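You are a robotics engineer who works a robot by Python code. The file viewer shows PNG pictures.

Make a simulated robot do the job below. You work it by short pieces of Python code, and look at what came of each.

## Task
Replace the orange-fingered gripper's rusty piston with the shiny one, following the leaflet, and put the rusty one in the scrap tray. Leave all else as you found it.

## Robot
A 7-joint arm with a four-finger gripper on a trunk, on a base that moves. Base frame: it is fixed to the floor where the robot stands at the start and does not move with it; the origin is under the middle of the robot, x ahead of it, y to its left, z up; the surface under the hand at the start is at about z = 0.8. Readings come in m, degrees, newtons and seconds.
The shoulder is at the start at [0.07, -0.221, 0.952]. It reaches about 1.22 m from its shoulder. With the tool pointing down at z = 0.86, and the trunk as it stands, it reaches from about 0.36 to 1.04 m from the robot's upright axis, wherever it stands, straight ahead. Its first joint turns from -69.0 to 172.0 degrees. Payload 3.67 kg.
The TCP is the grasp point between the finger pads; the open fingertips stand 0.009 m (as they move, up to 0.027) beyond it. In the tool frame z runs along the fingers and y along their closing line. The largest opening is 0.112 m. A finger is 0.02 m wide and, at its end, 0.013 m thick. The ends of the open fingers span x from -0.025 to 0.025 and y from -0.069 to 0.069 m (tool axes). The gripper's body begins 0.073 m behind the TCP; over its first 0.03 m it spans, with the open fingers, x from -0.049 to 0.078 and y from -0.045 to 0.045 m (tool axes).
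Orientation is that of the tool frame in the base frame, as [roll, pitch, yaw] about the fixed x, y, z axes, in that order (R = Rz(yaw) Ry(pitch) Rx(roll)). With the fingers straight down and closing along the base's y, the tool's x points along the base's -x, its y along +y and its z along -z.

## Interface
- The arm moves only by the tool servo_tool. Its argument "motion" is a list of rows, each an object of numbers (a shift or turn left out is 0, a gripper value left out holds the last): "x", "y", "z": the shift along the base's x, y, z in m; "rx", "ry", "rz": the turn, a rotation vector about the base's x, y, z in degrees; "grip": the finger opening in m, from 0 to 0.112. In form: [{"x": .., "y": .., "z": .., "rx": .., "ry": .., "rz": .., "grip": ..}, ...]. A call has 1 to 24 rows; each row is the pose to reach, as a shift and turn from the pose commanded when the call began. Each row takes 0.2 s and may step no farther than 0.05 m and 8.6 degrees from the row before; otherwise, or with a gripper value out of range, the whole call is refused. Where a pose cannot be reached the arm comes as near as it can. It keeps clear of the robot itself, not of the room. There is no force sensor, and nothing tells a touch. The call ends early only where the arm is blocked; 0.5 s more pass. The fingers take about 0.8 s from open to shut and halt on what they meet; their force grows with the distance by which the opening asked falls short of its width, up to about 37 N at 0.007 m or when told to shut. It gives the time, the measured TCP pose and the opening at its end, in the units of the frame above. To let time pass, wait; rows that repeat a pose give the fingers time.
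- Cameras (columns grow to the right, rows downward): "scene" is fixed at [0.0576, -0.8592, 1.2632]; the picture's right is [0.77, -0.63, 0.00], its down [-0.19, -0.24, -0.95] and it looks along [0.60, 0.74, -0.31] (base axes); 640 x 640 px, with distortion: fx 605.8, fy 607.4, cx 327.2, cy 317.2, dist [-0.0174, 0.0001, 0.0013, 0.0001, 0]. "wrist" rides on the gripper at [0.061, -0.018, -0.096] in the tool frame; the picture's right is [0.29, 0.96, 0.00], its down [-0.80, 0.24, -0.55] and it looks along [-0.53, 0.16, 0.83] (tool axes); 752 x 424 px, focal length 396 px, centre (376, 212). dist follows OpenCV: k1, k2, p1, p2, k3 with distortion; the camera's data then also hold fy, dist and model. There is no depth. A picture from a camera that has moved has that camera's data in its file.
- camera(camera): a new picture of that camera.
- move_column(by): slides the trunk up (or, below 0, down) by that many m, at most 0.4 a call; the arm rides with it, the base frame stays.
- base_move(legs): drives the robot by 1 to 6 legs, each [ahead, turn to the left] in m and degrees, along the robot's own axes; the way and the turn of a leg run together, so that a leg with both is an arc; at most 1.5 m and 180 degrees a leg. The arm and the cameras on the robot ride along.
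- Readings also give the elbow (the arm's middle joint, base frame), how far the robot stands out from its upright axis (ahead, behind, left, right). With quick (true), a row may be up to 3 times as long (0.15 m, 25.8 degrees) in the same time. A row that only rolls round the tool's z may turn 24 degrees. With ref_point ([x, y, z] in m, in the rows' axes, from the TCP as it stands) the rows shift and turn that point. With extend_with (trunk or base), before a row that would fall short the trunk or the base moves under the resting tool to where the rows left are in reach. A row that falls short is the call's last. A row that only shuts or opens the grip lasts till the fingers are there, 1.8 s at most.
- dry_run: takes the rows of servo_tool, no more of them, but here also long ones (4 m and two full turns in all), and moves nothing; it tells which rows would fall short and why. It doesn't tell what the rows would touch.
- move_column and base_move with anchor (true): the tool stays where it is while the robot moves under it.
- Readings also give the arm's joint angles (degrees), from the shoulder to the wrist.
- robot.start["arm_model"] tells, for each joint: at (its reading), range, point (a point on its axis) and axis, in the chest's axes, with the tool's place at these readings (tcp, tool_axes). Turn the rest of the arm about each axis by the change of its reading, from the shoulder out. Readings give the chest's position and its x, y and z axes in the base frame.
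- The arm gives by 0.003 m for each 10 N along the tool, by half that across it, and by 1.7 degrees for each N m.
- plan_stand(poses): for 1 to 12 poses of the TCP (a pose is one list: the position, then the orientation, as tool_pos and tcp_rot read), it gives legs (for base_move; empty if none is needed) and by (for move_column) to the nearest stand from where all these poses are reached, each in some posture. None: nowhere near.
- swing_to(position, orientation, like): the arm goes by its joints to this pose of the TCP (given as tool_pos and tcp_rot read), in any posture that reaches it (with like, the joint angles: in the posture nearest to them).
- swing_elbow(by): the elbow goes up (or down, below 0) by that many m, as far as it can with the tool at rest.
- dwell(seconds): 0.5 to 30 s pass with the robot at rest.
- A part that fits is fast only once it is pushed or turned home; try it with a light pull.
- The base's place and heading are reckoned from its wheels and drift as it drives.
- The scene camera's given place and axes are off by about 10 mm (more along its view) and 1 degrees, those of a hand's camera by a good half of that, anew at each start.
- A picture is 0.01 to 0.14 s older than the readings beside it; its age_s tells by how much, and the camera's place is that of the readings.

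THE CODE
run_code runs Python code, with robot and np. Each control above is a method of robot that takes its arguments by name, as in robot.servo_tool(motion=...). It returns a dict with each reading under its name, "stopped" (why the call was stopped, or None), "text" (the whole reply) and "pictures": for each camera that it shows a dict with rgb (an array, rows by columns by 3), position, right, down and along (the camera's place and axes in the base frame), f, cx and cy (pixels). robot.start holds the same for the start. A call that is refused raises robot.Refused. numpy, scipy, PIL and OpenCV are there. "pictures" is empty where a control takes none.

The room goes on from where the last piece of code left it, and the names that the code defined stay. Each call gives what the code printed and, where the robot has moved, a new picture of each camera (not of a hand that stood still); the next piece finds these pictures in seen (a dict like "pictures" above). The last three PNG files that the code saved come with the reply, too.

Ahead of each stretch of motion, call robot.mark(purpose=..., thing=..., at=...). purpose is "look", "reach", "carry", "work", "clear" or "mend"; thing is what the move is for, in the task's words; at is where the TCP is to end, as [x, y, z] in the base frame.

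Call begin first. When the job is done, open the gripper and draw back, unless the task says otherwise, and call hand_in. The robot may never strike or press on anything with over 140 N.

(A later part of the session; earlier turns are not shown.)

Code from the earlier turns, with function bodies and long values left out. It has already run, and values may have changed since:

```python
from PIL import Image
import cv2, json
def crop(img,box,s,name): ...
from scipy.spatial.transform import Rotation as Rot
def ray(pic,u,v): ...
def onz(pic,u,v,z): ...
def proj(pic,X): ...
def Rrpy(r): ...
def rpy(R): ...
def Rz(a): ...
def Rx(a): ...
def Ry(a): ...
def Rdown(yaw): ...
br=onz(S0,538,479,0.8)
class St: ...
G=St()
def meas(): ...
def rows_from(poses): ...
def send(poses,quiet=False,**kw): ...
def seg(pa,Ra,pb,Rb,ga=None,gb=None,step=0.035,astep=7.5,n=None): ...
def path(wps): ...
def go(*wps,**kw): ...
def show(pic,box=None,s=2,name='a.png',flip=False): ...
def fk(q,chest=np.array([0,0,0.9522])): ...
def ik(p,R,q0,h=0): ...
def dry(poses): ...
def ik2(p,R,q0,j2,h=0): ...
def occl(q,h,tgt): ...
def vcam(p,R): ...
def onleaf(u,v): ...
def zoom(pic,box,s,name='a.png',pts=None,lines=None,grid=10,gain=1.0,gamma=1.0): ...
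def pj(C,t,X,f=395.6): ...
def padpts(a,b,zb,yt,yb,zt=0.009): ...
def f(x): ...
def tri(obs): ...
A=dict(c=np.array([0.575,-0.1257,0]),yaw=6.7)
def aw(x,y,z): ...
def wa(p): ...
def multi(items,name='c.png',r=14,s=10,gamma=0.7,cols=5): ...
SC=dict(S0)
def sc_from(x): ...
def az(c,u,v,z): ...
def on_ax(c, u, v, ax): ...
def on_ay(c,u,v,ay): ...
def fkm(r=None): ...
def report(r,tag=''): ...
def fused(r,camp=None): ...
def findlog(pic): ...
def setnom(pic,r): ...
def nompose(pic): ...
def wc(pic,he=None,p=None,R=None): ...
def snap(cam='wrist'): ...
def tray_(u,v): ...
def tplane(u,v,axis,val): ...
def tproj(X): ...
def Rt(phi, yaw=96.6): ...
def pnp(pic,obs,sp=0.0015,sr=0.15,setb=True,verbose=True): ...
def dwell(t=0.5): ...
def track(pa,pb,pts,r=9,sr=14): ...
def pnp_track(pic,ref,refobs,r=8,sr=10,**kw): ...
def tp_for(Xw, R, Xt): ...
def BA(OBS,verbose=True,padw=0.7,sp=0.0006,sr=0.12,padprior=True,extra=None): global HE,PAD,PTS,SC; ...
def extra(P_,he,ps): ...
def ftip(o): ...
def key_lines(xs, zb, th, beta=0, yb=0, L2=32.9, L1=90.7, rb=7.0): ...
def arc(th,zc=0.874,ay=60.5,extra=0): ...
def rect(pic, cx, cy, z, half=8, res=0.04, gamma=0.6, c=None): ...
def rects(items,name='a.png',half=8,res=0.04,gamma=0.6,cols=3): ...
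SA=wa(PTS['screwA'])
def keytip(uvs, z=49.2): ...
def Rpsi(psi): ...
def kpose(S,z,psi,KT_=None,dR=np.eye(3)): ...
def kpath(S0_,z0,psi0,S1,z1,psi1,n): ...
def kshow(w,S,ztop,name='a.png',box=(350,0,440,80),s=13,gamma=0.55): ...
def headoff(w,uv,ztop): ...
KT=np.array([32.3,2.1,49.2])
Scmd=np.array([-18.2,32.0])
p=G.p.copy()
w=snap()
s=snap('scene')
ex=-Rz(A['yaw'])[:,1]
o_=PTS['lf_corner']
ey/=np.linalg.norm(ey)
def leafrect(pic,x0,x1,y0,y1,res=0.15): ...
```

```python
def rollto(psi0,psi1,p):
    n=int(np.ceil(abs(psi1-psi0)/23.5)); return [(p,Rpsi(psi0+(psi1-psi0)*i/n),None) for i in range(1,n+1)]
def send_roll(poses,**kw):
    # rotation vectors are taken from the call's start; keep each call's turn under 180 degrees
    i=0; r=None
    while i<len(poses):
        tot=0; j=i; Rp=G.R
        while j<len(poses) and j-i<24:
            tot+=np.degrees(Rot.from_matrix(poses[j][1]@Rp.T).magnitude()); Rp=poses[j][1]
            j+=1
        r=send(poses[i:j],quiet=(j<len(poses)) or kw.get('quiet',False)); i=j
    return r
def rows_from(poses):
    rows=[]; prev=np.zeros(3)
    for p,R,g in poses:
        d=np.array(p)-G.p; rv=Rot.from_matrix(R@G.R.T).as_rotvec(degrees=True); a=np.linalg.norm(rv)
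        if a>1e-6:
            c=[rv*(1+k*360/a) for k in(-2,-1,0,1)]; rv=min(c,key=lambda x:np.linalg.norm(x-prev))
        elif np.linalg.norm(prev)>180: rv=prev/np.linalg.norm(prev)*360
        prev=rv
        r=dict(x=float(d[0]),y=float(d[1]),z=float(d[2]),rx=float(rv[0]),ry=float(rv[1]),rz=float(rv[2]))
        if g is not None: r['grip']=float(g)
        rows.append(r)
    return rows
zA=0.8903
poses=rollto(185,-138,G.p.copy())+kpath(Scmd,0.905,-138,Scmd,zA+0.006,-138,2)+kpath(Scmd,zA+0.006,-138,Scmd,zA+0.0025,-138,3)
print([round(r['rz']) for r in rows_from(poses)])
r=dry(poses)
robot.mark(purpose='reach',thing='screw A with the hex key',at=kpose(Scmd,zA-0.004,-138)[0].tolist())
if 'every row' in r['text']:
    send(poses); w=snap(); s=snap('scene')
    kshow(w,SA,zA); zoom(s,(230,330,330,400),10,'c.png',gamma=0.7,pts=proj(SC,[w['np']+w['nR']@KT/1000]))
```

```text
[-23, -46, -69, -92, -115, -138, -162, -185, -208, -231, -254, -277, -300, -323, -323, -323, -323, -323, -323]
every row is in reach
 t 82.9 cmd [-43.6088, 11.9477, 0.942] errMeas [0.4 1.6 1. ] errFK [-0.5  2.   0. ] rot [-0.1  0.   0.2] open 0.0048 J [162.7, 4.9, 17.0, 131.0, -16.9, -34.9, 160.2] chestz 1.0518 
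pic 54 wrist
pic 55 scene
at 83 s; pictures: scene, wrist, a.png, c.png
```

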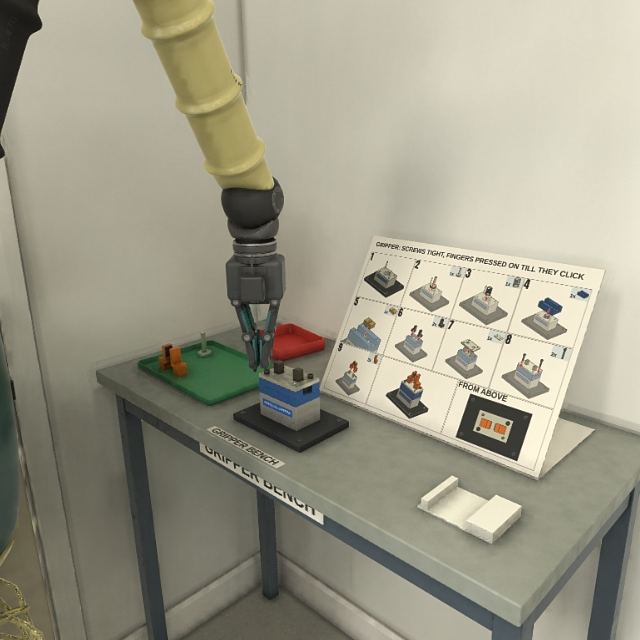

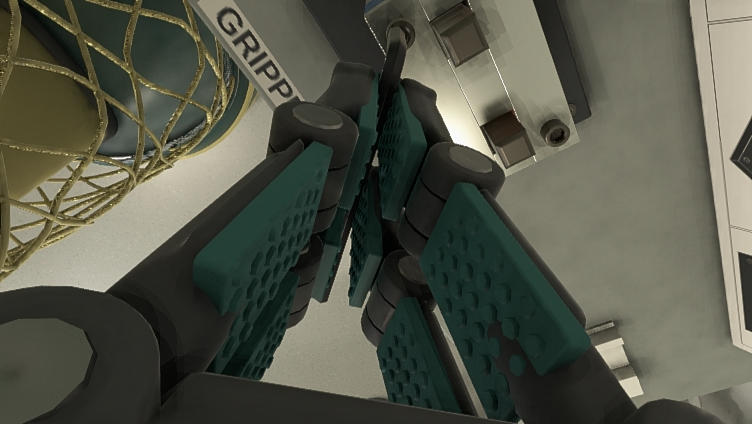

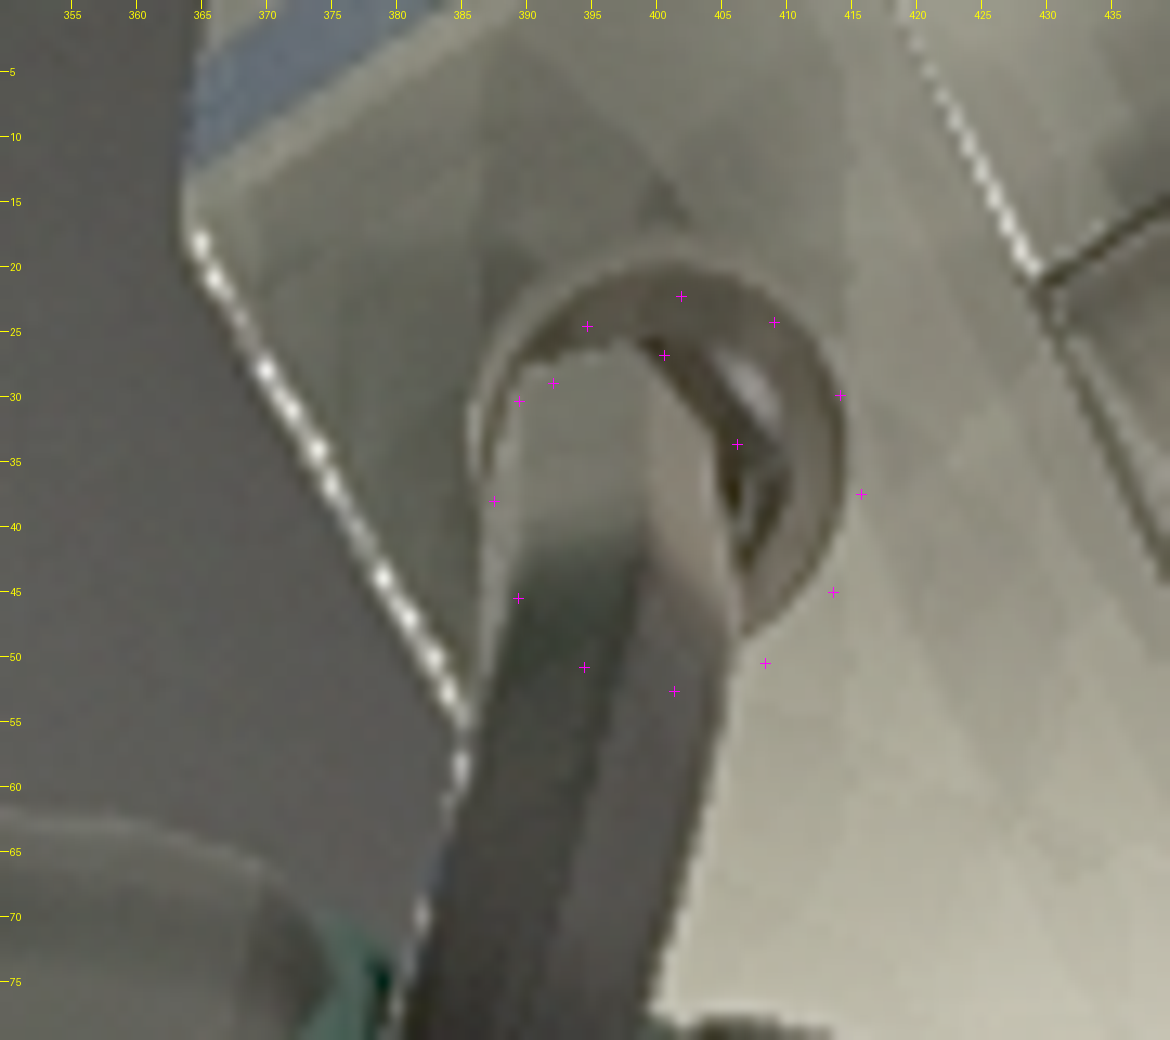

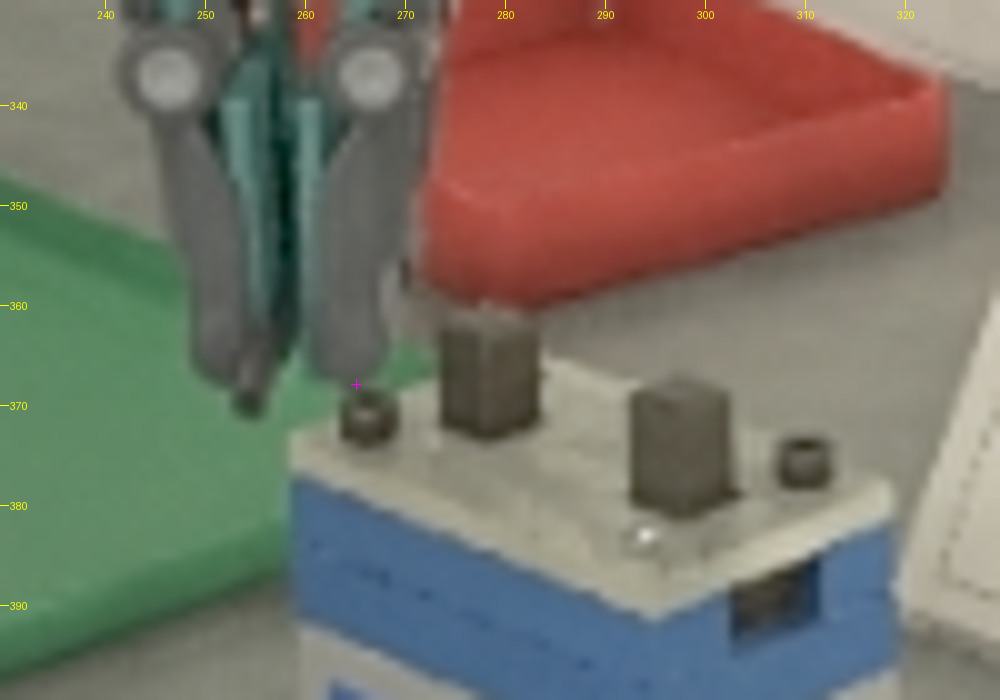

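```python
from scipy.ndimage import map_coordinates
def gray(pic): return np.asarray(pic['rgb']).astype(float).mean(2)
def samp(g,uv): return map_coordinates(g,[uv[:,1],uv[:,0]],order=1,mode='nearest')
def find_head(w,ztop,guess=None,span=3.0,r=4.72):
    g=np.log(gray(w)+10); zt=(w['np'][2]-ztop)*1000; guess=KT[:2] if guess is None else guess
    an=np.radians(np.arange(-105,136,6)); U=np.c_[np.cos(an),np.sin(an),0*an]; best=(-9,)
    def sc(x,y):
        c=np.array([x,y,zt]); d=samp(g,tproj(c+U*(r+0.35)))-samp(g,tproj(c+U*(r-0.35))); return np.clip(d,-0.15,0.3).mean()
    for st,sp_ in ((0.25,span),(0.05,0.3)):
        for x in np.arange(-sp_,sp_+1e-9,st)+guess[0]:
            for y in np.arange(-sp_,sp_+1e-9,st)+guess[1]:
                v=sc(x,y)
                if v>best[0]: best=(v,x,y)
        guess=best[1:]
    return np.array([best[1],best[2],zt]),best[0]
def find_tip(w,span=1.6):
    g=np.log(gray(w)+10); P_=[];N_=[]
    for a in (-30,30):
        n=np.array([np.cos(np.radians(a)),np.sin(np.radians(a)),0]); t=np.array([-n[1],n[0],0])
        for s_ in np.linspace(-1.2,1.2,9): P_.append(n*2.5+t*s_); N_.append(n)
    P_=np.array(P_);N_=np.array(N_); best=(-9,); guess=KT[:2]
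    for st,sp_ in ((0.2,span),(0.04,0.24)):
        for x in np.arange(-sp_,sp_+1e-9,st)+guess[0]:
            for y in np.arange(-sp_,sp_+1e-9,st)+guess[1]:
                c=np.array([x,y,KT[2]]); v=np.clip(samp(g,tproj(c+P_-N_*0.3))-samp(g,tproj(c+P_+N_*0.3)),-0.2,0.5).mean()
                if v>best[0]: best=(v,x,y)
        guess=best[1:]
    return np.array([best[1],best[2],KT[2]]),best[0]
def aim(w,ztop,name='a.png'):
    h,sh=find_head(w,ztop); t,st=find_tip(w)
    an=np.radians(np.arange(0,360,30))
    zoom(w,(365,5,430,65),10,name,gamma=0.55,grid=5,pts=np.r_[tproj(h+4.72*np.c_[np.cos(an),np.sin(an),0*an]),tproj(t+2.887*np.array([[.5,-.866,0],[1,0,0],[.5,.866,0]]))])
    d=(h-t)[:2]; dw=w['cR']@np.array([d[0],d[1],0])/1000
    print('head',np.round(h,2),round(sh,2),'tip',np.round(t,2),round(st,2),'offset tool',np.round(d,2))
    return dw,h,t
aim(G.pics[43],0.8895,'b.png'); dw,h,t=aim(G.pics[54],zA)
def headz(pic,u0,v0):
    # rows of the dark head's top and bottom edges, from its outer columns
    g=gray(pic); out=[]
    for du in (-2.0,0,2.0):
        vs=np.arange(v0-9,v0+6,0.1); pr=map_coordinates(g,[vs,np.full_like(vs,u0+du)],order=1); 
        dk=np.clip((105-pr)/35,0,1); out.append((np.round((vs*dk).sum()/dk.sum(),2),np.round(dk.sum()*0.1,2)))
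    return out
for i in (42,53,55): print(i,headz(G.pics[i],266.3,372),headz(G.pics[i],310,376))
print(headz(G.pics[21],266.3,372),headz(G.pics[38],266.3,372))
```

```text
head [32.5   2.35 52.31] 0.26 tip [32.3  1.7 49.2] 0.5 offset tool [0.2  0.65]
head [32.25  3.2  52.21] 0.28 tip [32.34  1.1  49.2 ] 0.49 offset tool [-0.09  2.1 ]
42 [(np.float64(370.45), np.float64(15.0)), (np.float64(369.96), np.float64(13.92)), (np.float64(369.11), np.float64(12.27))] [(np.float64(375.93), np.float64(6.43)), (np.float64(376.06), np.float64(6.39)), (np.float64(375.82), np.float64(6.15))]
53 [(np.float64(368.7), np.float64(11.49)), (np.float64(369.06), np.float64(12.07)), (np.float64(369.13), np.float64(12.3))] [(np.float64(376.04), np.float64(5.78)), (np.float64(376.0), np.float64(5.86)), (np.float64(375.96), np.float64(5.72))]
55 [(np.float64(368.82), np.float64(11.71)), (np.float64(369.21), np.float64(12.48)), (np.float64(369.21), np.float64(12.39))] [(np.float64(376.15), np.float64(5.92)), (np.float64(375.96), np.float64(6.14)), (np.float64(375.98), np.float64(5.8))]
[(np.float64(368.82), np.float64(11.72)), (np.float64(369.09), np.float64(12.27)), (np.float64(369.11), np.float64(12.21))] [(np.float64(368.83), np.float64(11.73)), (np.float64(369.1), np.float64(12.19)), (np.float64(369.06), np.float64(12.12))]
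at 83 s; pictures: b.png, a.png
```

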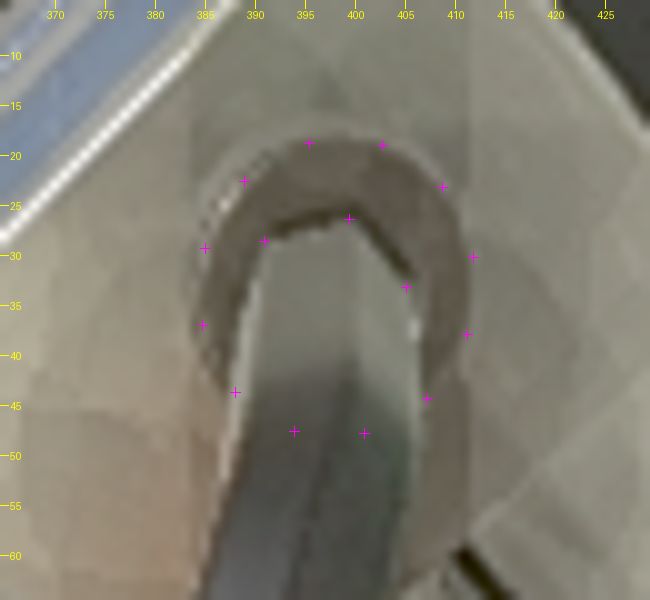

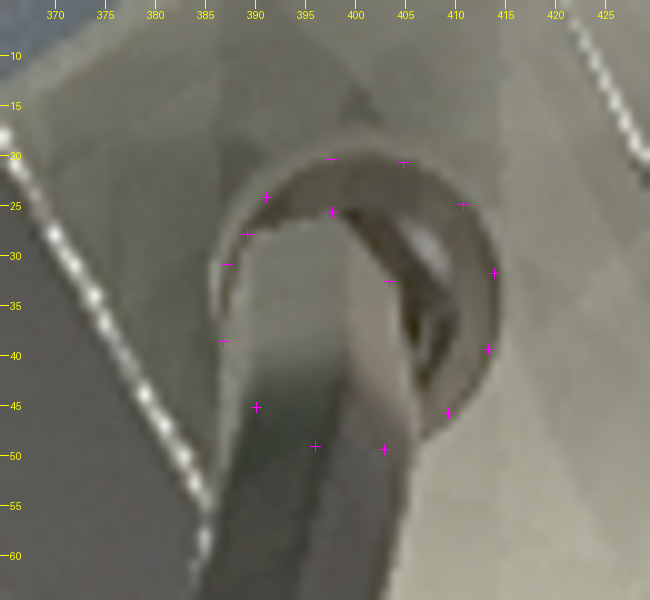

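```python
def headz(pic,u0,v0):
    g=np.asarray(pic['rgb']).astype(float)[...,1]; vs=np.arange(v0-10,v0+5,0.05)
    pr=np.mean([map_coordinates(g,[vs,np.full_like(vs,u0+du)],order=1) for du in (-1.9,-1.4,1.4,1.9)],0)
    i=np.argmin(pr); m=np.percentile(pr[max(0,i-40):i+40],40)
    top=pr[max(0,i-120):max(1,i-80)].mean(); bot=pr[-30:].mean()
    a=i
    while a>0 and pr[a]<(m+top)/2: a-=1
    b=i
    while b<len(pr)-1 and pr[b]<(m+bot)/2: b+=1
    return round(vs[a],2),round(vs[b],2),round(top),round(m),round(bot)
for i in (3,21,38,53,55): print(i,headz(G.pics[i],266.3,372),headz(G.pics[i],310,376))
def insert(ztop,psi,depth=4.6,tol=0.55,w=None):
    global KT
    for k in range(4):
        w=w or snap(); dw,h,t=aim(w,ztop)
        dw=dw-w['cR']@np.array([0,0.0002,0])
        if np.linalg.norm(dw)<tol/1000: break
        p=G.p+dw; p[2]=ztop+0.0015+KT[2]/1000
        go(dict(p=p,n=2)); w=None
    else: raise RuntimeError('not aligned')
    KT=np.array([t[0],0.5*(t[1]+0.2+1.6),KT[2]])
    p=G.p+0.5*dw; p[2]=ztop-depth/1000+KT[2]/1000
    go(dict(p=p,n=4))
    return snap()
w=insert(zA,-138,w=G.pics[54]); kshow(w,SA,zA,'b.png')
```

```text
3 (np.float64(369.4), np.float64(374.65), 81, 48, 116) (np.float64(373.4), np.float64(378.75), 109, 40, 108)
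21 (np.float64(369.45), np.float64(374.7), 82, 50, 117) (np.float64(373.4), np.float64(378.7), 108, 43, 112)
38 (np.float64(369.45), np.float64(374.65), 84, 49, 113) (np.float64(373.4), np.float64(378.7), 100, 45, 111)
53 (np.float64(369.75), np.float64(374.5), 77, 48, 117) (np.float64(373.4), np.float64(378.6), 109, 46, 115)
55 (np.float64(369.75), np.float64(374.4), 71, 42, 110) (np.float64(373.4), np.float64(378.65), 109, 45, 114)
head [32.25  3.2  52.21] 0.28 tip [32.34  1.1  49.2 ] 0.49 offset tool [-0.09  2.1 ]
 t 83.8 cmd [-42.4043, 10.4755, 0.941] errMeas [-0.4  0.2 -1.1] errFK [-0.3  1.2 -0.8] rot [-0.2  0.   0.1] open 0.0048 J [163.0, 3.0, 15.6, 130.9, -13.3, -34.2, 156.5] chestz 1.0529 
pic 56 wrist
head [32.65  1.25 50.22] 0.27 tip [32.34  0.82 49.2 ] 0.46 offset tool [0.31 0.43]
 t 84.8 cmd [-42.2121, 10.4937, 0.9349] errMeas [ 0.6  1.5 -0.2] errFK [0.6 2.2 0.9] rot [-0.1 -0.   0.3] open 0.0048 J [162.5, 2.8, 15.6, 130.9, -13.3, -33.6, 156.4] chestz 1.053 
pic 57 wrist
at 85 s; pictures: scene, wrist, a.png, b.png
```

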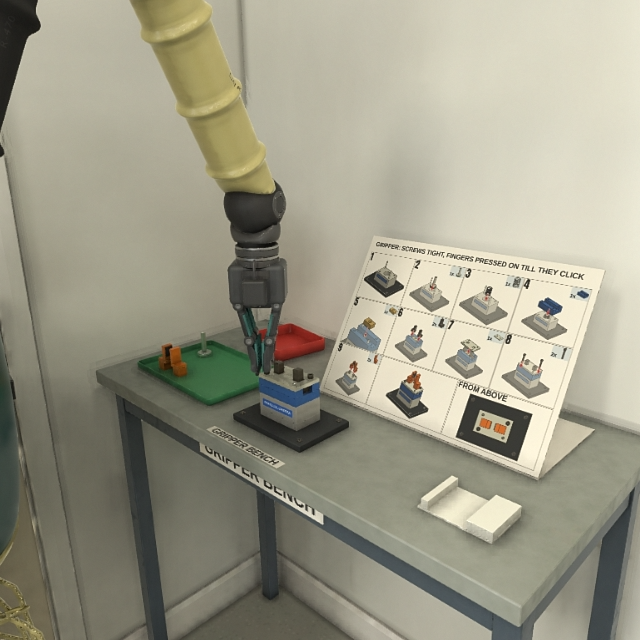

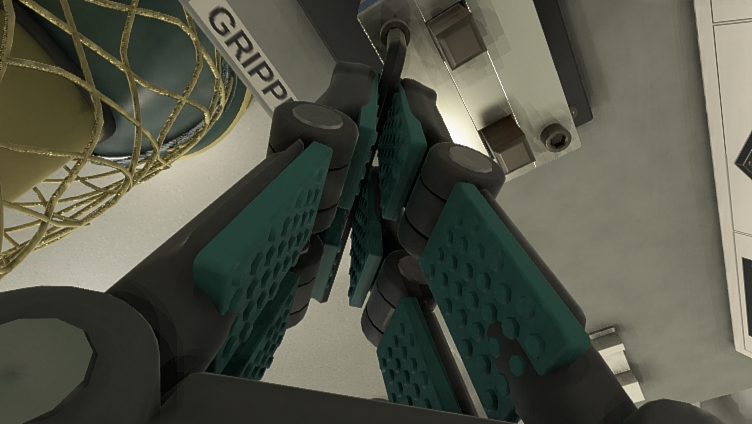

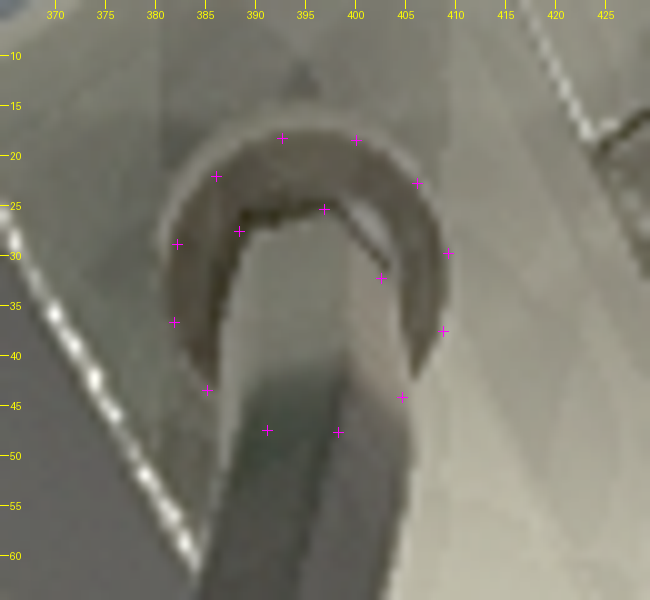

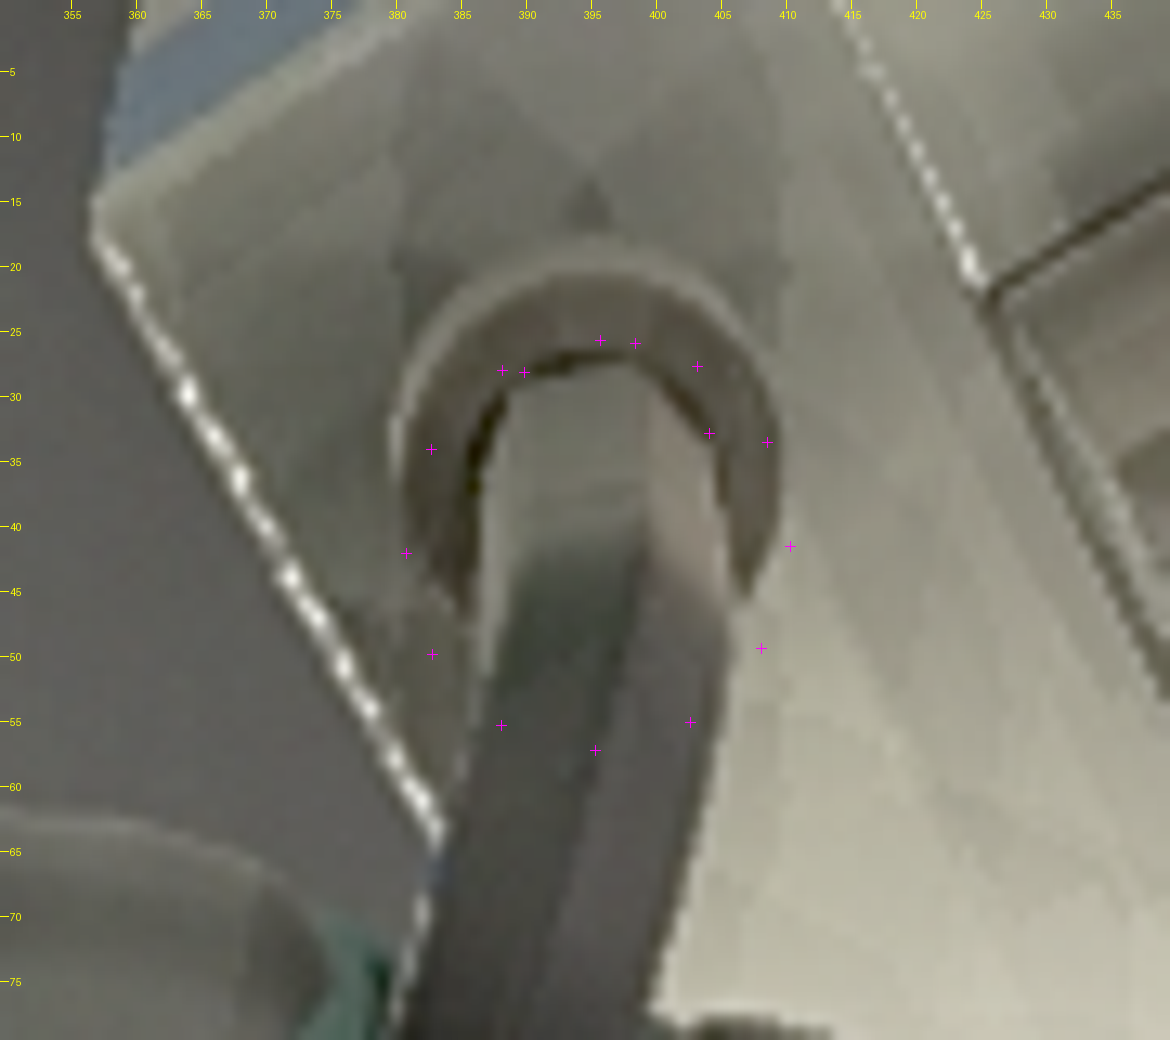

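```python
def stroke(S,z0,z1,psi0,psi1,step=8.2):
    S0_=wa(G.p+G.R@KT/1000)[:2]; n=int(np.ceil(abs(psi1-psi0)/step)); poses=[]
    for i in range(1,n+1):
        b=min(1,i/8); poses.append((*kpose(S0_+(np.array(S[:2])-S0_)*b,z0+(z1-z0)*i/n,psi0+(psi1-psi0)*i/n),None))
    send(poses); return snap()
def out_and_back(S,z,psi,psi_new,ztop,S2=None):
    S2=S if S2 is None else S2
    p_up=kpose(S,0.908,psi)[0]
    poses=kpath(S,z,psi,S,z+0.007,psi,2)+kpath(S,z+0.007,psi,S,0.908,psi,1)+rollto(psi,psi_new,p_up)
    d=np.linalg.norm(kpose(S2,0.906,psi_new)[0]-p_up)
    poses+=seg(p_up,Rpsi(psi_new),*kpose(S2,0.906,psi_new),step=0.02)+kpath(S2,0.906,psi_new,S2,ztop+0.005,psi_new,1)+kpath(S2,ztop+0.005,psi_new,S2,ztop+0.0025,psi_new,2)
    send(poses); return snap()
print(KT,wa(G.p+G.R@KT/1000))
ScA=np.array([-17.8,31.8])
robot.mark(purpose='work',thing='screw A: unscrew with the hex key',at=kpose(ScA,0.8865,222)[0].tolist())
w0=stroke(ScA,zA-0.0046,zA-0.0038,-138,224); kshow(w0,SA,zA+0.001,'b.png')
zA+=0.001
robot.mark(purpose='reach',thing='screw A with the hex key',at=kpose(ScA,zA-0.004,-138)[0].tolist())
w=out_and_back(ScA,zA-0.0048,224,-138,zA); s=snap('scene')
aim(w,zA); print(headz(s,266.3,372),headz(s,310,376)); zoom(s,(250,355,325,395),14,'c.png',gamma=0.7)
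```

```text
[32.34  1.31 49.2 ] [-17.3023  31.1599   0.8857]
 t 94.8 cmd [-41.9735, 10.2771, 0.9357] errMeas [0.4 0.1 1.1] errFK [0.3 0.9 2.8] rot [-0.2 -0.4 -0.1] open 0.0048 J [122.1, 46.7, 68.8, 131.0, -71.9, -78.6, -152.1] chestz 1.0511 
pic 58 wrist
 t 99.5 cmd [-42.7099, 11.1338, 0.943] errMeas [-1.1 -0.3 -0.1] errFK [-1.1  1.4  0.9] rot [-0.  -0.1  0.2] open 0.0048 J [163.3, 3.8, 16.1, 131.0, -14.4, -34.6, 157.6] chestz 1.0529 
pic 59 wrist
pic 60 scene
head [33.74  2.51 51.91] 0.29 tip [32.74  0.71 49.2 ] 0.5 offset tool [1.  1.8]
(np.float64(368.8), np.float64(374.5), 74, 45, 109) (np.float64(373.4), np.float64(378.6), 109, 45, 113)
at 100 s; pictures: scene, wrist, b.png, a.png, c.png
```

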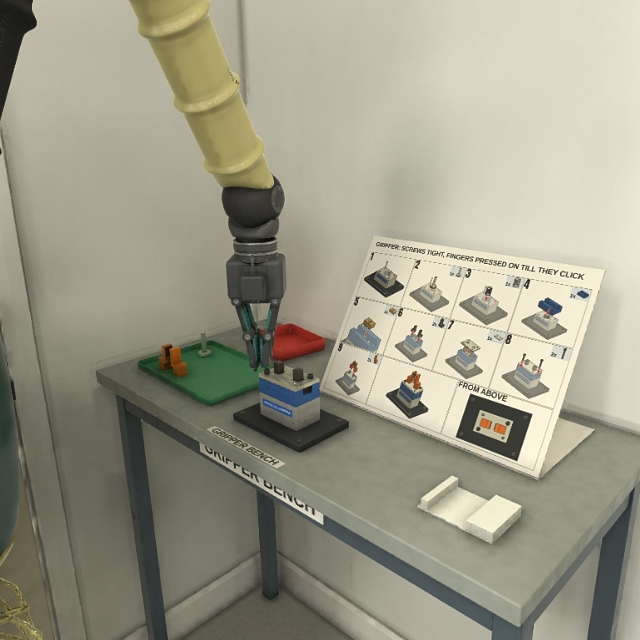

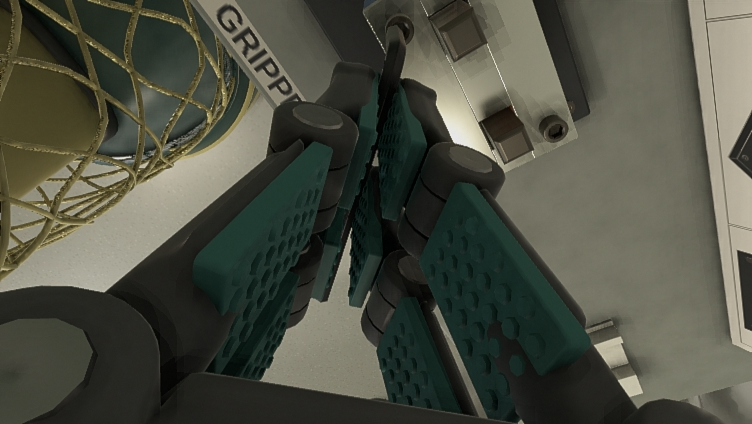

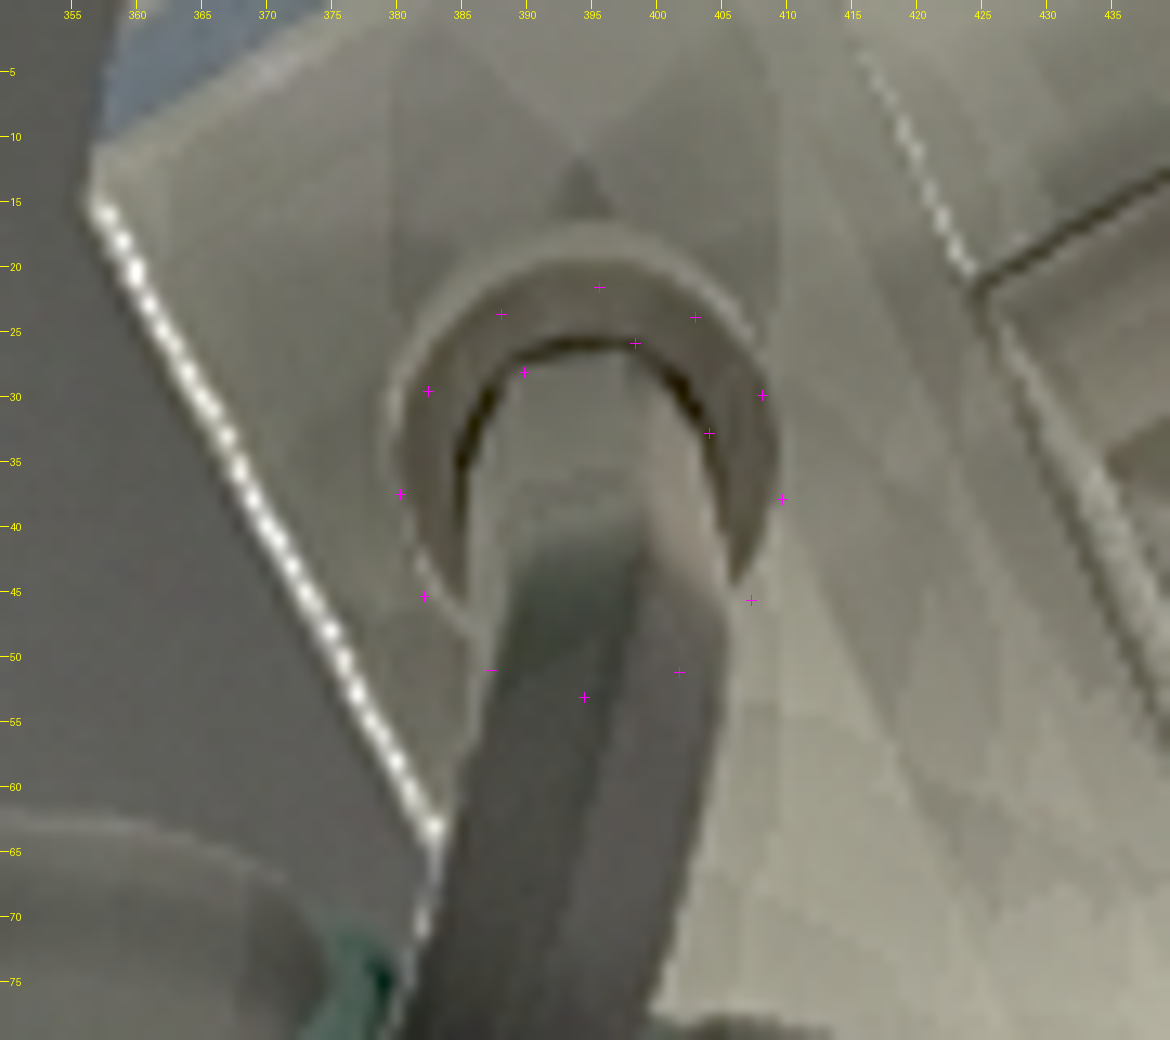

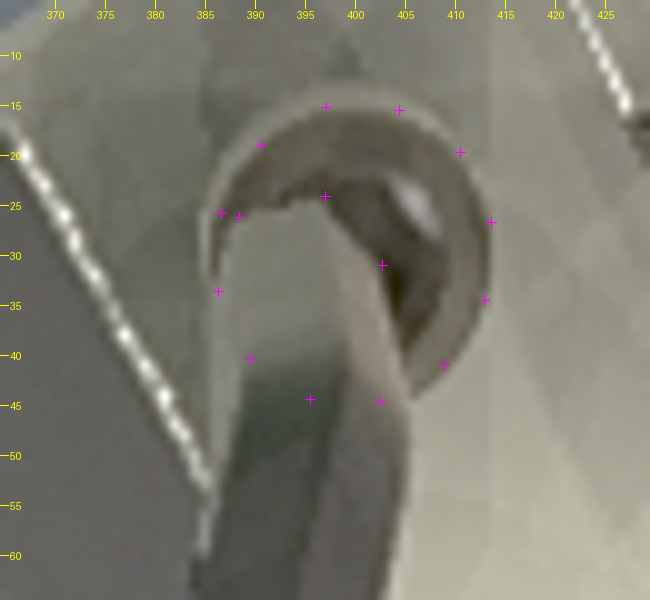

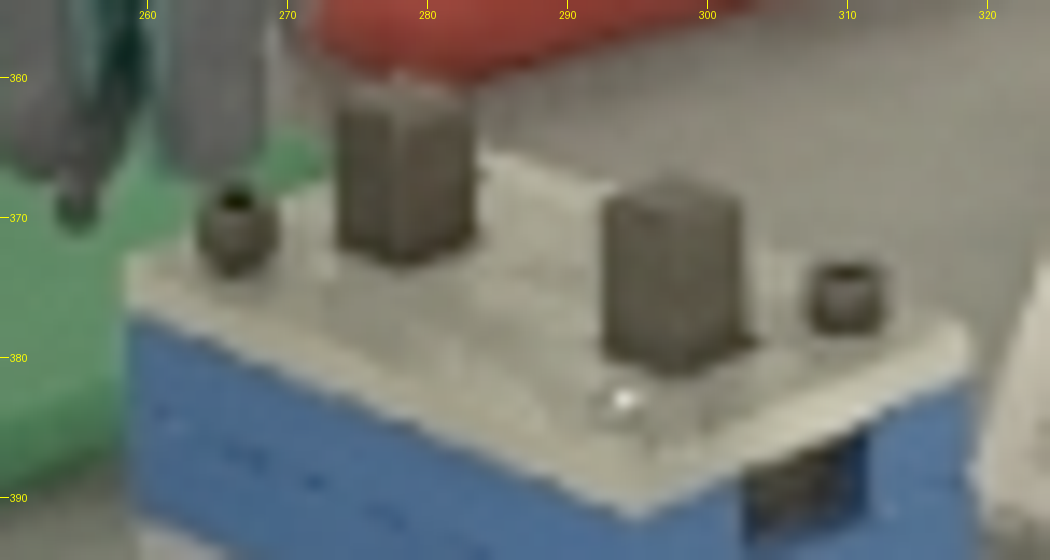

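```python
from scipy.interpolate import CubicSpline
def spot(pic,u0,v0,lo_=-8,hi_=1.5):
    g=gray(pic); u=int(round(u0)); vs=np.arange(int(v0+lo_),int(v0+hi_)+1); pr=g[vs,u-1:u+2]@np.array([1,2,1])/4
    cs=CubicSpline(vs,pr); vv=np.arange(vs[0],vs[-1],0.02); return round(vv[np.argmin(cs(vv))],2),np.round(pr).astype(int).tolist()
for i in (3,21,38,53,55,60): print(i,spot(G.pics[i],266.3,370,-4,6))
def cycle(ztop,S,psi0,psi1,dz,psi_new,w=None,S2=None,ztop2=None,depth=4.0,name='screw A',verb='unscrew'):
    global HOV
    w1=insert(ztop,psi0,depth=depth,w=w); HOV=wa(G.p+G.R@KT/1000)[:2]
    h,sh=find_head(w1,ztop); print('seated head',np.round(h,2),'HOV',HOV)
    kshow(w1,S,ztop,'d.jpg')
    robot.mark(purpose='work',thing=f'{name}: {verb} with the hex key',at=kpose(S,ztop+dz-depth/1000,psi1)[0].tolist())
    w2=stroke(S,ztop-depth/1000,ztop+dz-depth/1000,psi0,psi1); kshow(w2,S,ztop+dz,'b.png',box=(365,5,430,65),s=10)
    zt2=ztop+dz if ztop2 is None else ztop2; S2=HOV if S2 is None else S2
    robot.mark(purpose='reach',thing='screw with the hex key',at=kpose(S2,zt2-depth/1000,psi_new)[0].tolist())
    w3=out_and_back(S,ztop+dz-depth/1000,psi1,psi_new,zt2,S2); s=snap('scene'); aim(w3,zt2)
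    zoom(s,(250,355,325,395),14,'c.png',gamma=0.7); print('A',spot(s,266.3,370,-8,6),'B',spot(s,310,374,-8,6))
    return w3
w=cycle(zA,ScA,-138,224,0.001,-138,w=G.pics[59]); zA+=0.001
```

```text
3 (np.float64(370.06), [57, 57, 59, 71, 31, 59, 56, 40, 38, 91, 108])
21 (np.float64(370.0), [57, 57, 60, 63, 31, 63, 57, 41, 39, 87, 104])
38 (np.float64(370.1), [58, 58, 62, 78, 33, 59, 54, 41, 38, 89, 102])
53 (np.float64(372.76), [58, 58, 67, 48, 48, 81, 47, 38, 47, 90, 102])
55 (np.float64(372.88), [58, 56, 62, 39, 38, 68, 42, 31, 45, 86, 95])
60 (np.float64(368.9), [56, 61, 42, 18, 53, 46, 41, 31, 39, 85, 96])
head [33.74  2.51 51.91] 0.29 tip [32.74  0.71 49.2 ] 0.5 offset tool [1.  1.8]
 t 100.3 cmd [-40.8961, 10.6139, 0.942] errMeas [ 0.6 -0.2 -1.2] errFK [-0.   0.7  0. ] rot [ 0.  -0.1  0.1] open 0.0048 J [162.9, 3.8, 15.9, 130.7, -14.4, -34.5, 157.4] chestz 1.0529 
pic 61 wrist
head [31.84  0.01 50.41] 0.27 tip [32.62  0.55 49.2 ] 0.47 offset tool [-0.78 -0.54]
 t 100.8 cmd [-41.9709, 10.6419, 0.942] errMeas [ 1.5 -0.2 -1. ] errFK [1.  0.6 0. ] rot [ 0.  -0.1  0.1] open 0.0048 J [162.9, 3.8, 15.9, 130.7, -14.4, -34.5, 157.4] chestz 1.0529 
pic 62 wrist
head [31.99  0.06 50.46] 0.27 tip [32.54  0.51 49.2 ] 0.48 offset tool [-0.55 -0.45]
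 t 101.4 cmd [-42.8146, 10.757, 0.942] errMeas [ 0.6  0.9 -0.7] errFK [0.9 1.3 0.3] rot [-0.1 -0.1  0.3] open 0.0048 J [163.0, 3.7, 16.0, 130.8, -14.4, -34.5, 157.4] chestz 1.0529 
pic 63 wrist
head [32.54  1.36 50.59] 0.28 tip [32.46  0.39 49.2 ] 0.47 offset tool [0.08 0.97]
 t 101.9 cmd [-42.2399, 10.2383, 0.942] errMeas [ 0.   1.4 -0.8] errFK [0.4 1.8 0.3] rot [-0.1 -0.1  0.3] open 0.0048 J [163.0, 3.7, 16.0, 130.8, -14.4, -34.5, 157.4] chestz 1.0529 
Traceback (most recent call last):
  File "code63", line 19, in <module>
    w=cycle(zA,ScA,-138,224,0.001,-138,w=G.pics[59]); zA+=0.001
  File "code63", line 9, in cycle
    w1=insert(ztop,psi0,depth=depth,w=w); HOV=wa(G.p+G.R@KT/1000)[:2]
  File "code61", line 21, in insert
    else: raise RuntimeError('not aligned')
          ^^^^^^^^^^^^^^^^^^^^^^^^^^^^^^^^^
RuntimeError: not aligned
at 102 s; pictures: scene, wrist, a.png
```

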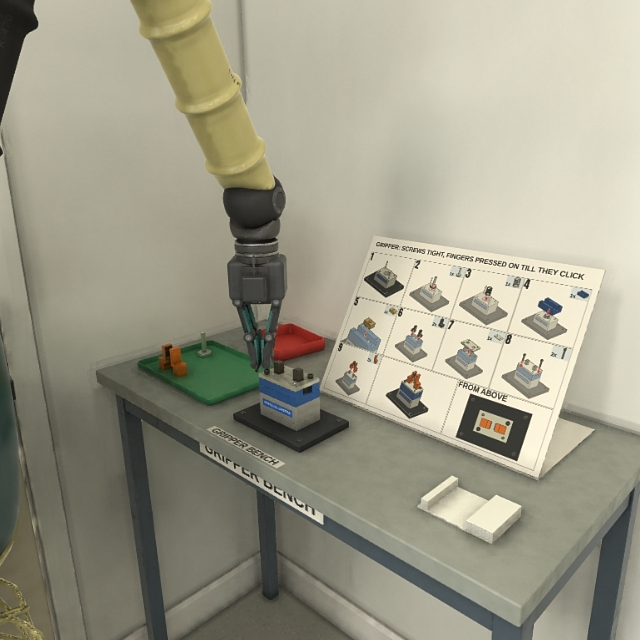

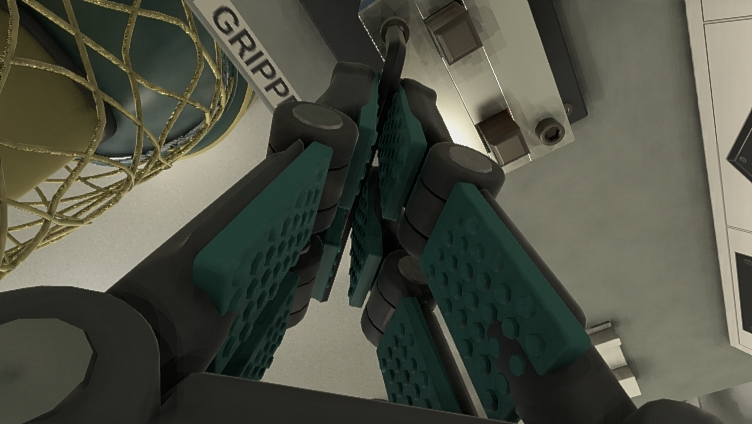

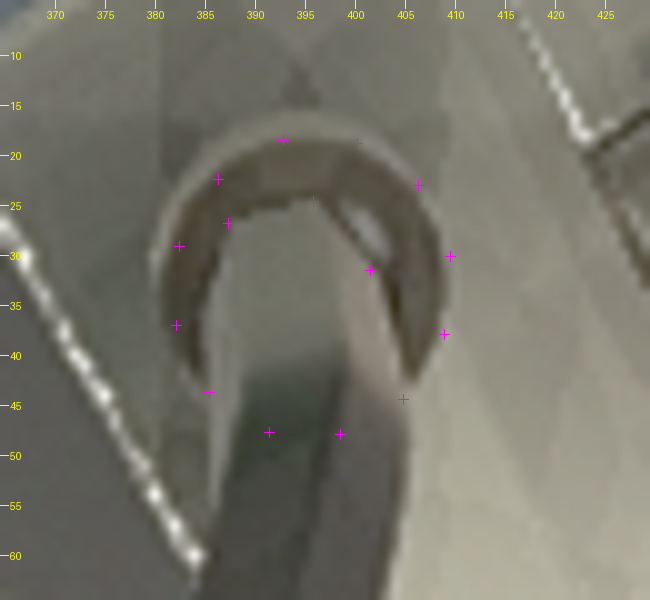

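```python
def insert(ztop,psi,depth=4.0,tol=0.6,w=None):
    global KT
    for k in range(4):
        w=w or snap(); dw,h,t=aim(w,ztop)
        dw=dw-w['cR']@np.array([0,0.0003,0])
        if np.linalg.norm(dw)<tol/1000: break
        p=G.p+dw*0.7; p[2]=ztop+(0.0015-0.0004*k)+KT[2]/1000
        go(dict(p=p,n=2)); w=None
    else: raise RuntimeError('not aligned')
    KT=np.array([t[0],0.5*(t[1]+0.2+1.3),KT[2]])
    p=G.p+0.4*dw; p[2]=ztop-depth/1000+KT[2]/1000
    go(dict(p=p,n=4))
    return snap()
w=snap(); aim(w,zA)
```

```text
pic 64 wrist
head [32.54  1.31 50.44] 0.28 tip [32.5   0.31 49.2 ] 0.45 offset tool [0.04 1.  ]
at 102 s; pictures: a.png
```

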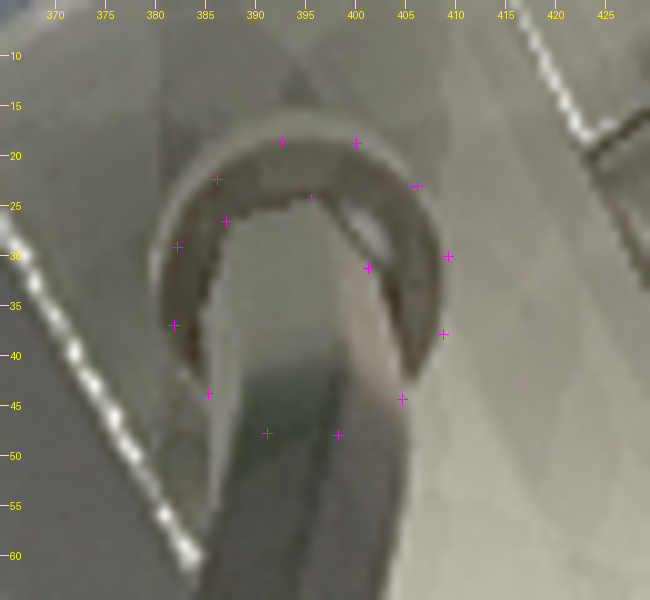

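```python
def insert(ztop,psi,depth=4.0,tol=0.6,w=None):
    global KT
    for k in range(3):
        w=w or snap(); dw,h,t=aim(w,ztop)
        dw=dw-w['cR']@np.array([0,0.00045,0])
        if np.linalg.norm(dw)<tol/1000: break
        p=G.p+dw*0.7; p[2]=ztop+(0.0015-0.0005*k)+KT[2]/1000
        go(dict(p=p,n=2)); w=None
    else: raise RuntimeError('not aligned')
    KT=np.array([t[0],0.5*(t[1]+0.2+1.2),KT[2]])
    p=G.p+0.3*dw; p[2]=ztop-depth/1000+KT[2]/1000
    go(dict(p=p,n=4))
    w1=snap(); h,_=find_head(w1,ztop)
    return w1
def depthcheck(w,ref,REF,ztop):
    pnp_track(w,ref,REF,verbose=False); tipw=wa(w['bp']+w['bR']@KT/1000); print('tip by pnp',tipw,'depth',round((ztop-tipw[2])*1000,2)); return (ztop-tipw[2])*1000
p54=G.pics[54]; nm=['screwB','covBR','covFL','boltBR']; print(proj(wc(p54),[PTS[n] for n in nm]))
w1=insert(zA,-138,w=G.pics[64]); kshow(w1,SA,zA,'b.png',box=(365,5,430,65),s=10)
multi([(p54,q) for q in proj(wc(p54),[PTS[n] for n in nm])]+[(p54,(708,22)),(p54,(272,70))],r=16,s=9,cols=3)
```

```text
[[556.8265 136.2675]
 [579.815  142.4747]
 [364.5956  19.5715]
 [567.9051 111.6274]]
head [32.54  1.31 50.44] 0.28 tip [32.5   0.31 49.2 ] 0.45 offset tool [0.04 1.  ]
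 t 103.0 cmd [-42.1206, 10.1237, 0.9365] errMeas [ 2.5 -0.3  3.7] errFK [2.  0.6 3.7] rot [ 0.3 -0.6  0.2] open 0.0048 J [163.0, 3.2, 15.3, 130.9, -12.9, -33.5, 155.7] chestz 1.0531 
pic 65 wrist
at 103 s; pictures: scene, wrist, a.png, b.png, c.png
```

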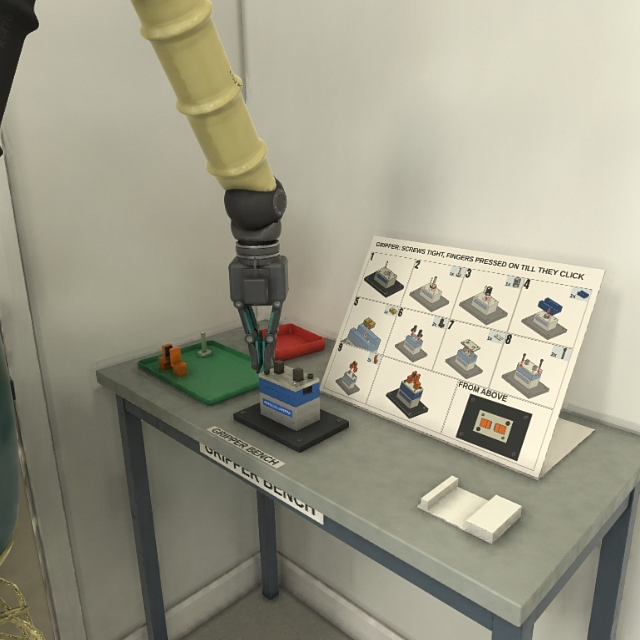

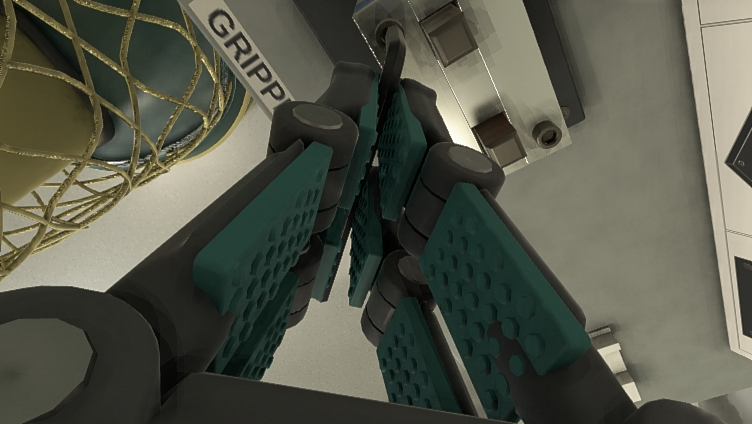

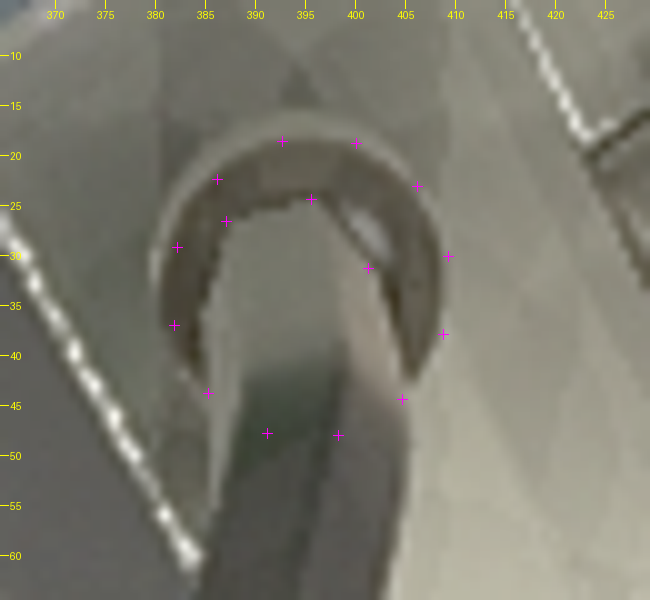

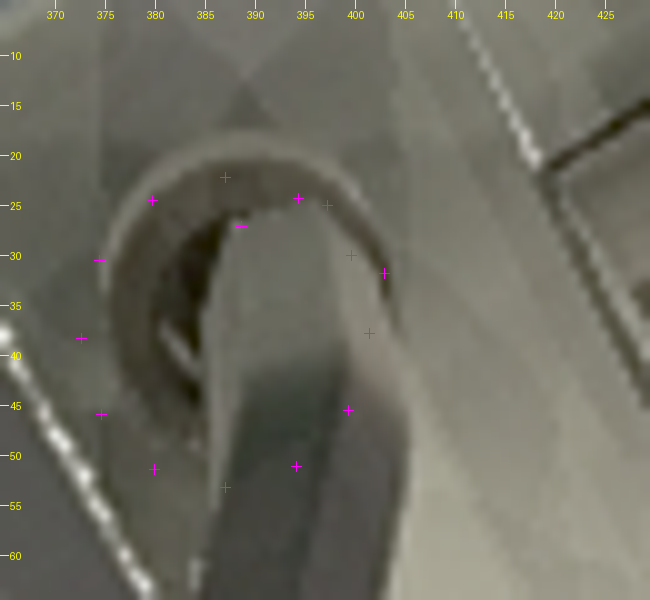

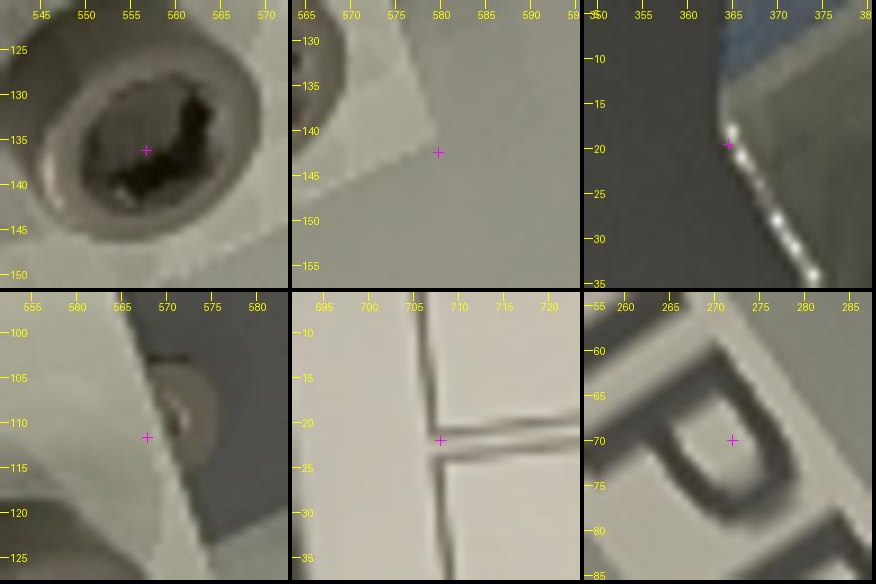

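```python
REF54=[('screwB',(557.2,134.5)),('covBR',(579.5,141.7)),('covFL',(363.8,17.5))]
pnp(p54,REF54+[(aw(*SA[:2],0.8903),tuple(tproj([32.25,2.95,52.2])[0]))])
c54=wc(p54)
o,d=ray(c54,707.3,22.6); nl=np.cross(ex,ey); Xl=o+d*((o_-o)@nl)/(d@nl)
REF54+=[(Xl,(707.3,22.6)),(onz(c54,272,70,0.8008),(272,70))]
for i in (56,57,59,61,64,65): print(i,end=' '); depthcheck(G.pics[i],p54,REF54,0.8903 if i<58 else zA)
robot.mark(purpose='mend',thing='hex key: slide from the rim into the socket of screw A',at=kpose(ScA,zA-0.004,-138)[0].tolist())
go(dict(p=aw(-42.3,10.5,0.9395),n=1),dict(p=aw(-43.0,11.0,0.9395),n=2))
w=snap(); aim(w,zA); depthcheck(w,p54,REF54,zA)
```

```text
pnp [-43.6647  12.7787   0.9421] vs cmd [-0.06  0.83  0.09] rot vs cmd [-0.06 -0.01  0.19] res [-0.5  0.3  0.3 -0.5 -0.5 -0.3  0.8  0.5]
56 tip by pnp [-17.8178  32.3245   0.892 ] depth -1.69
57 tip by pnp [-17.619   32.1677   0.8866] depth 3.65
59 tip by pnp [-19.3985  32.7991   0.8944] depth -3.07
61 tip by pnp [-16.2481  31.8377   0.8924] depth -1.12
64 tip by pnp [-17.6046  32.6854   0.8932] depth -1.92
65 tip by pnp [-15.8954  31.8063   0.8913] depth 0.01
 t 103.9 cmd [-43.0, 11.0, 0.9395] errMeas [1.  0.4 0.4] errFK [0.  0.5 1.3] rot [-0.1 -0.1  0.2] open 0.0048 J [163.2, 2.8, 15.4, 131.0, -12.7, -34.0, 155.8] chestz 1.053 
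pic 66 wrist
head [33.35  1.3  48.61] 0.28 tip [32.7   0.85 49.2 ] 0.5 offset tool [0.65 0.45]
tip by pnp [-18.2354  32.1171   0.8915] depth -0.19
at 104 s; pictures: scene, wrist, a.png
```

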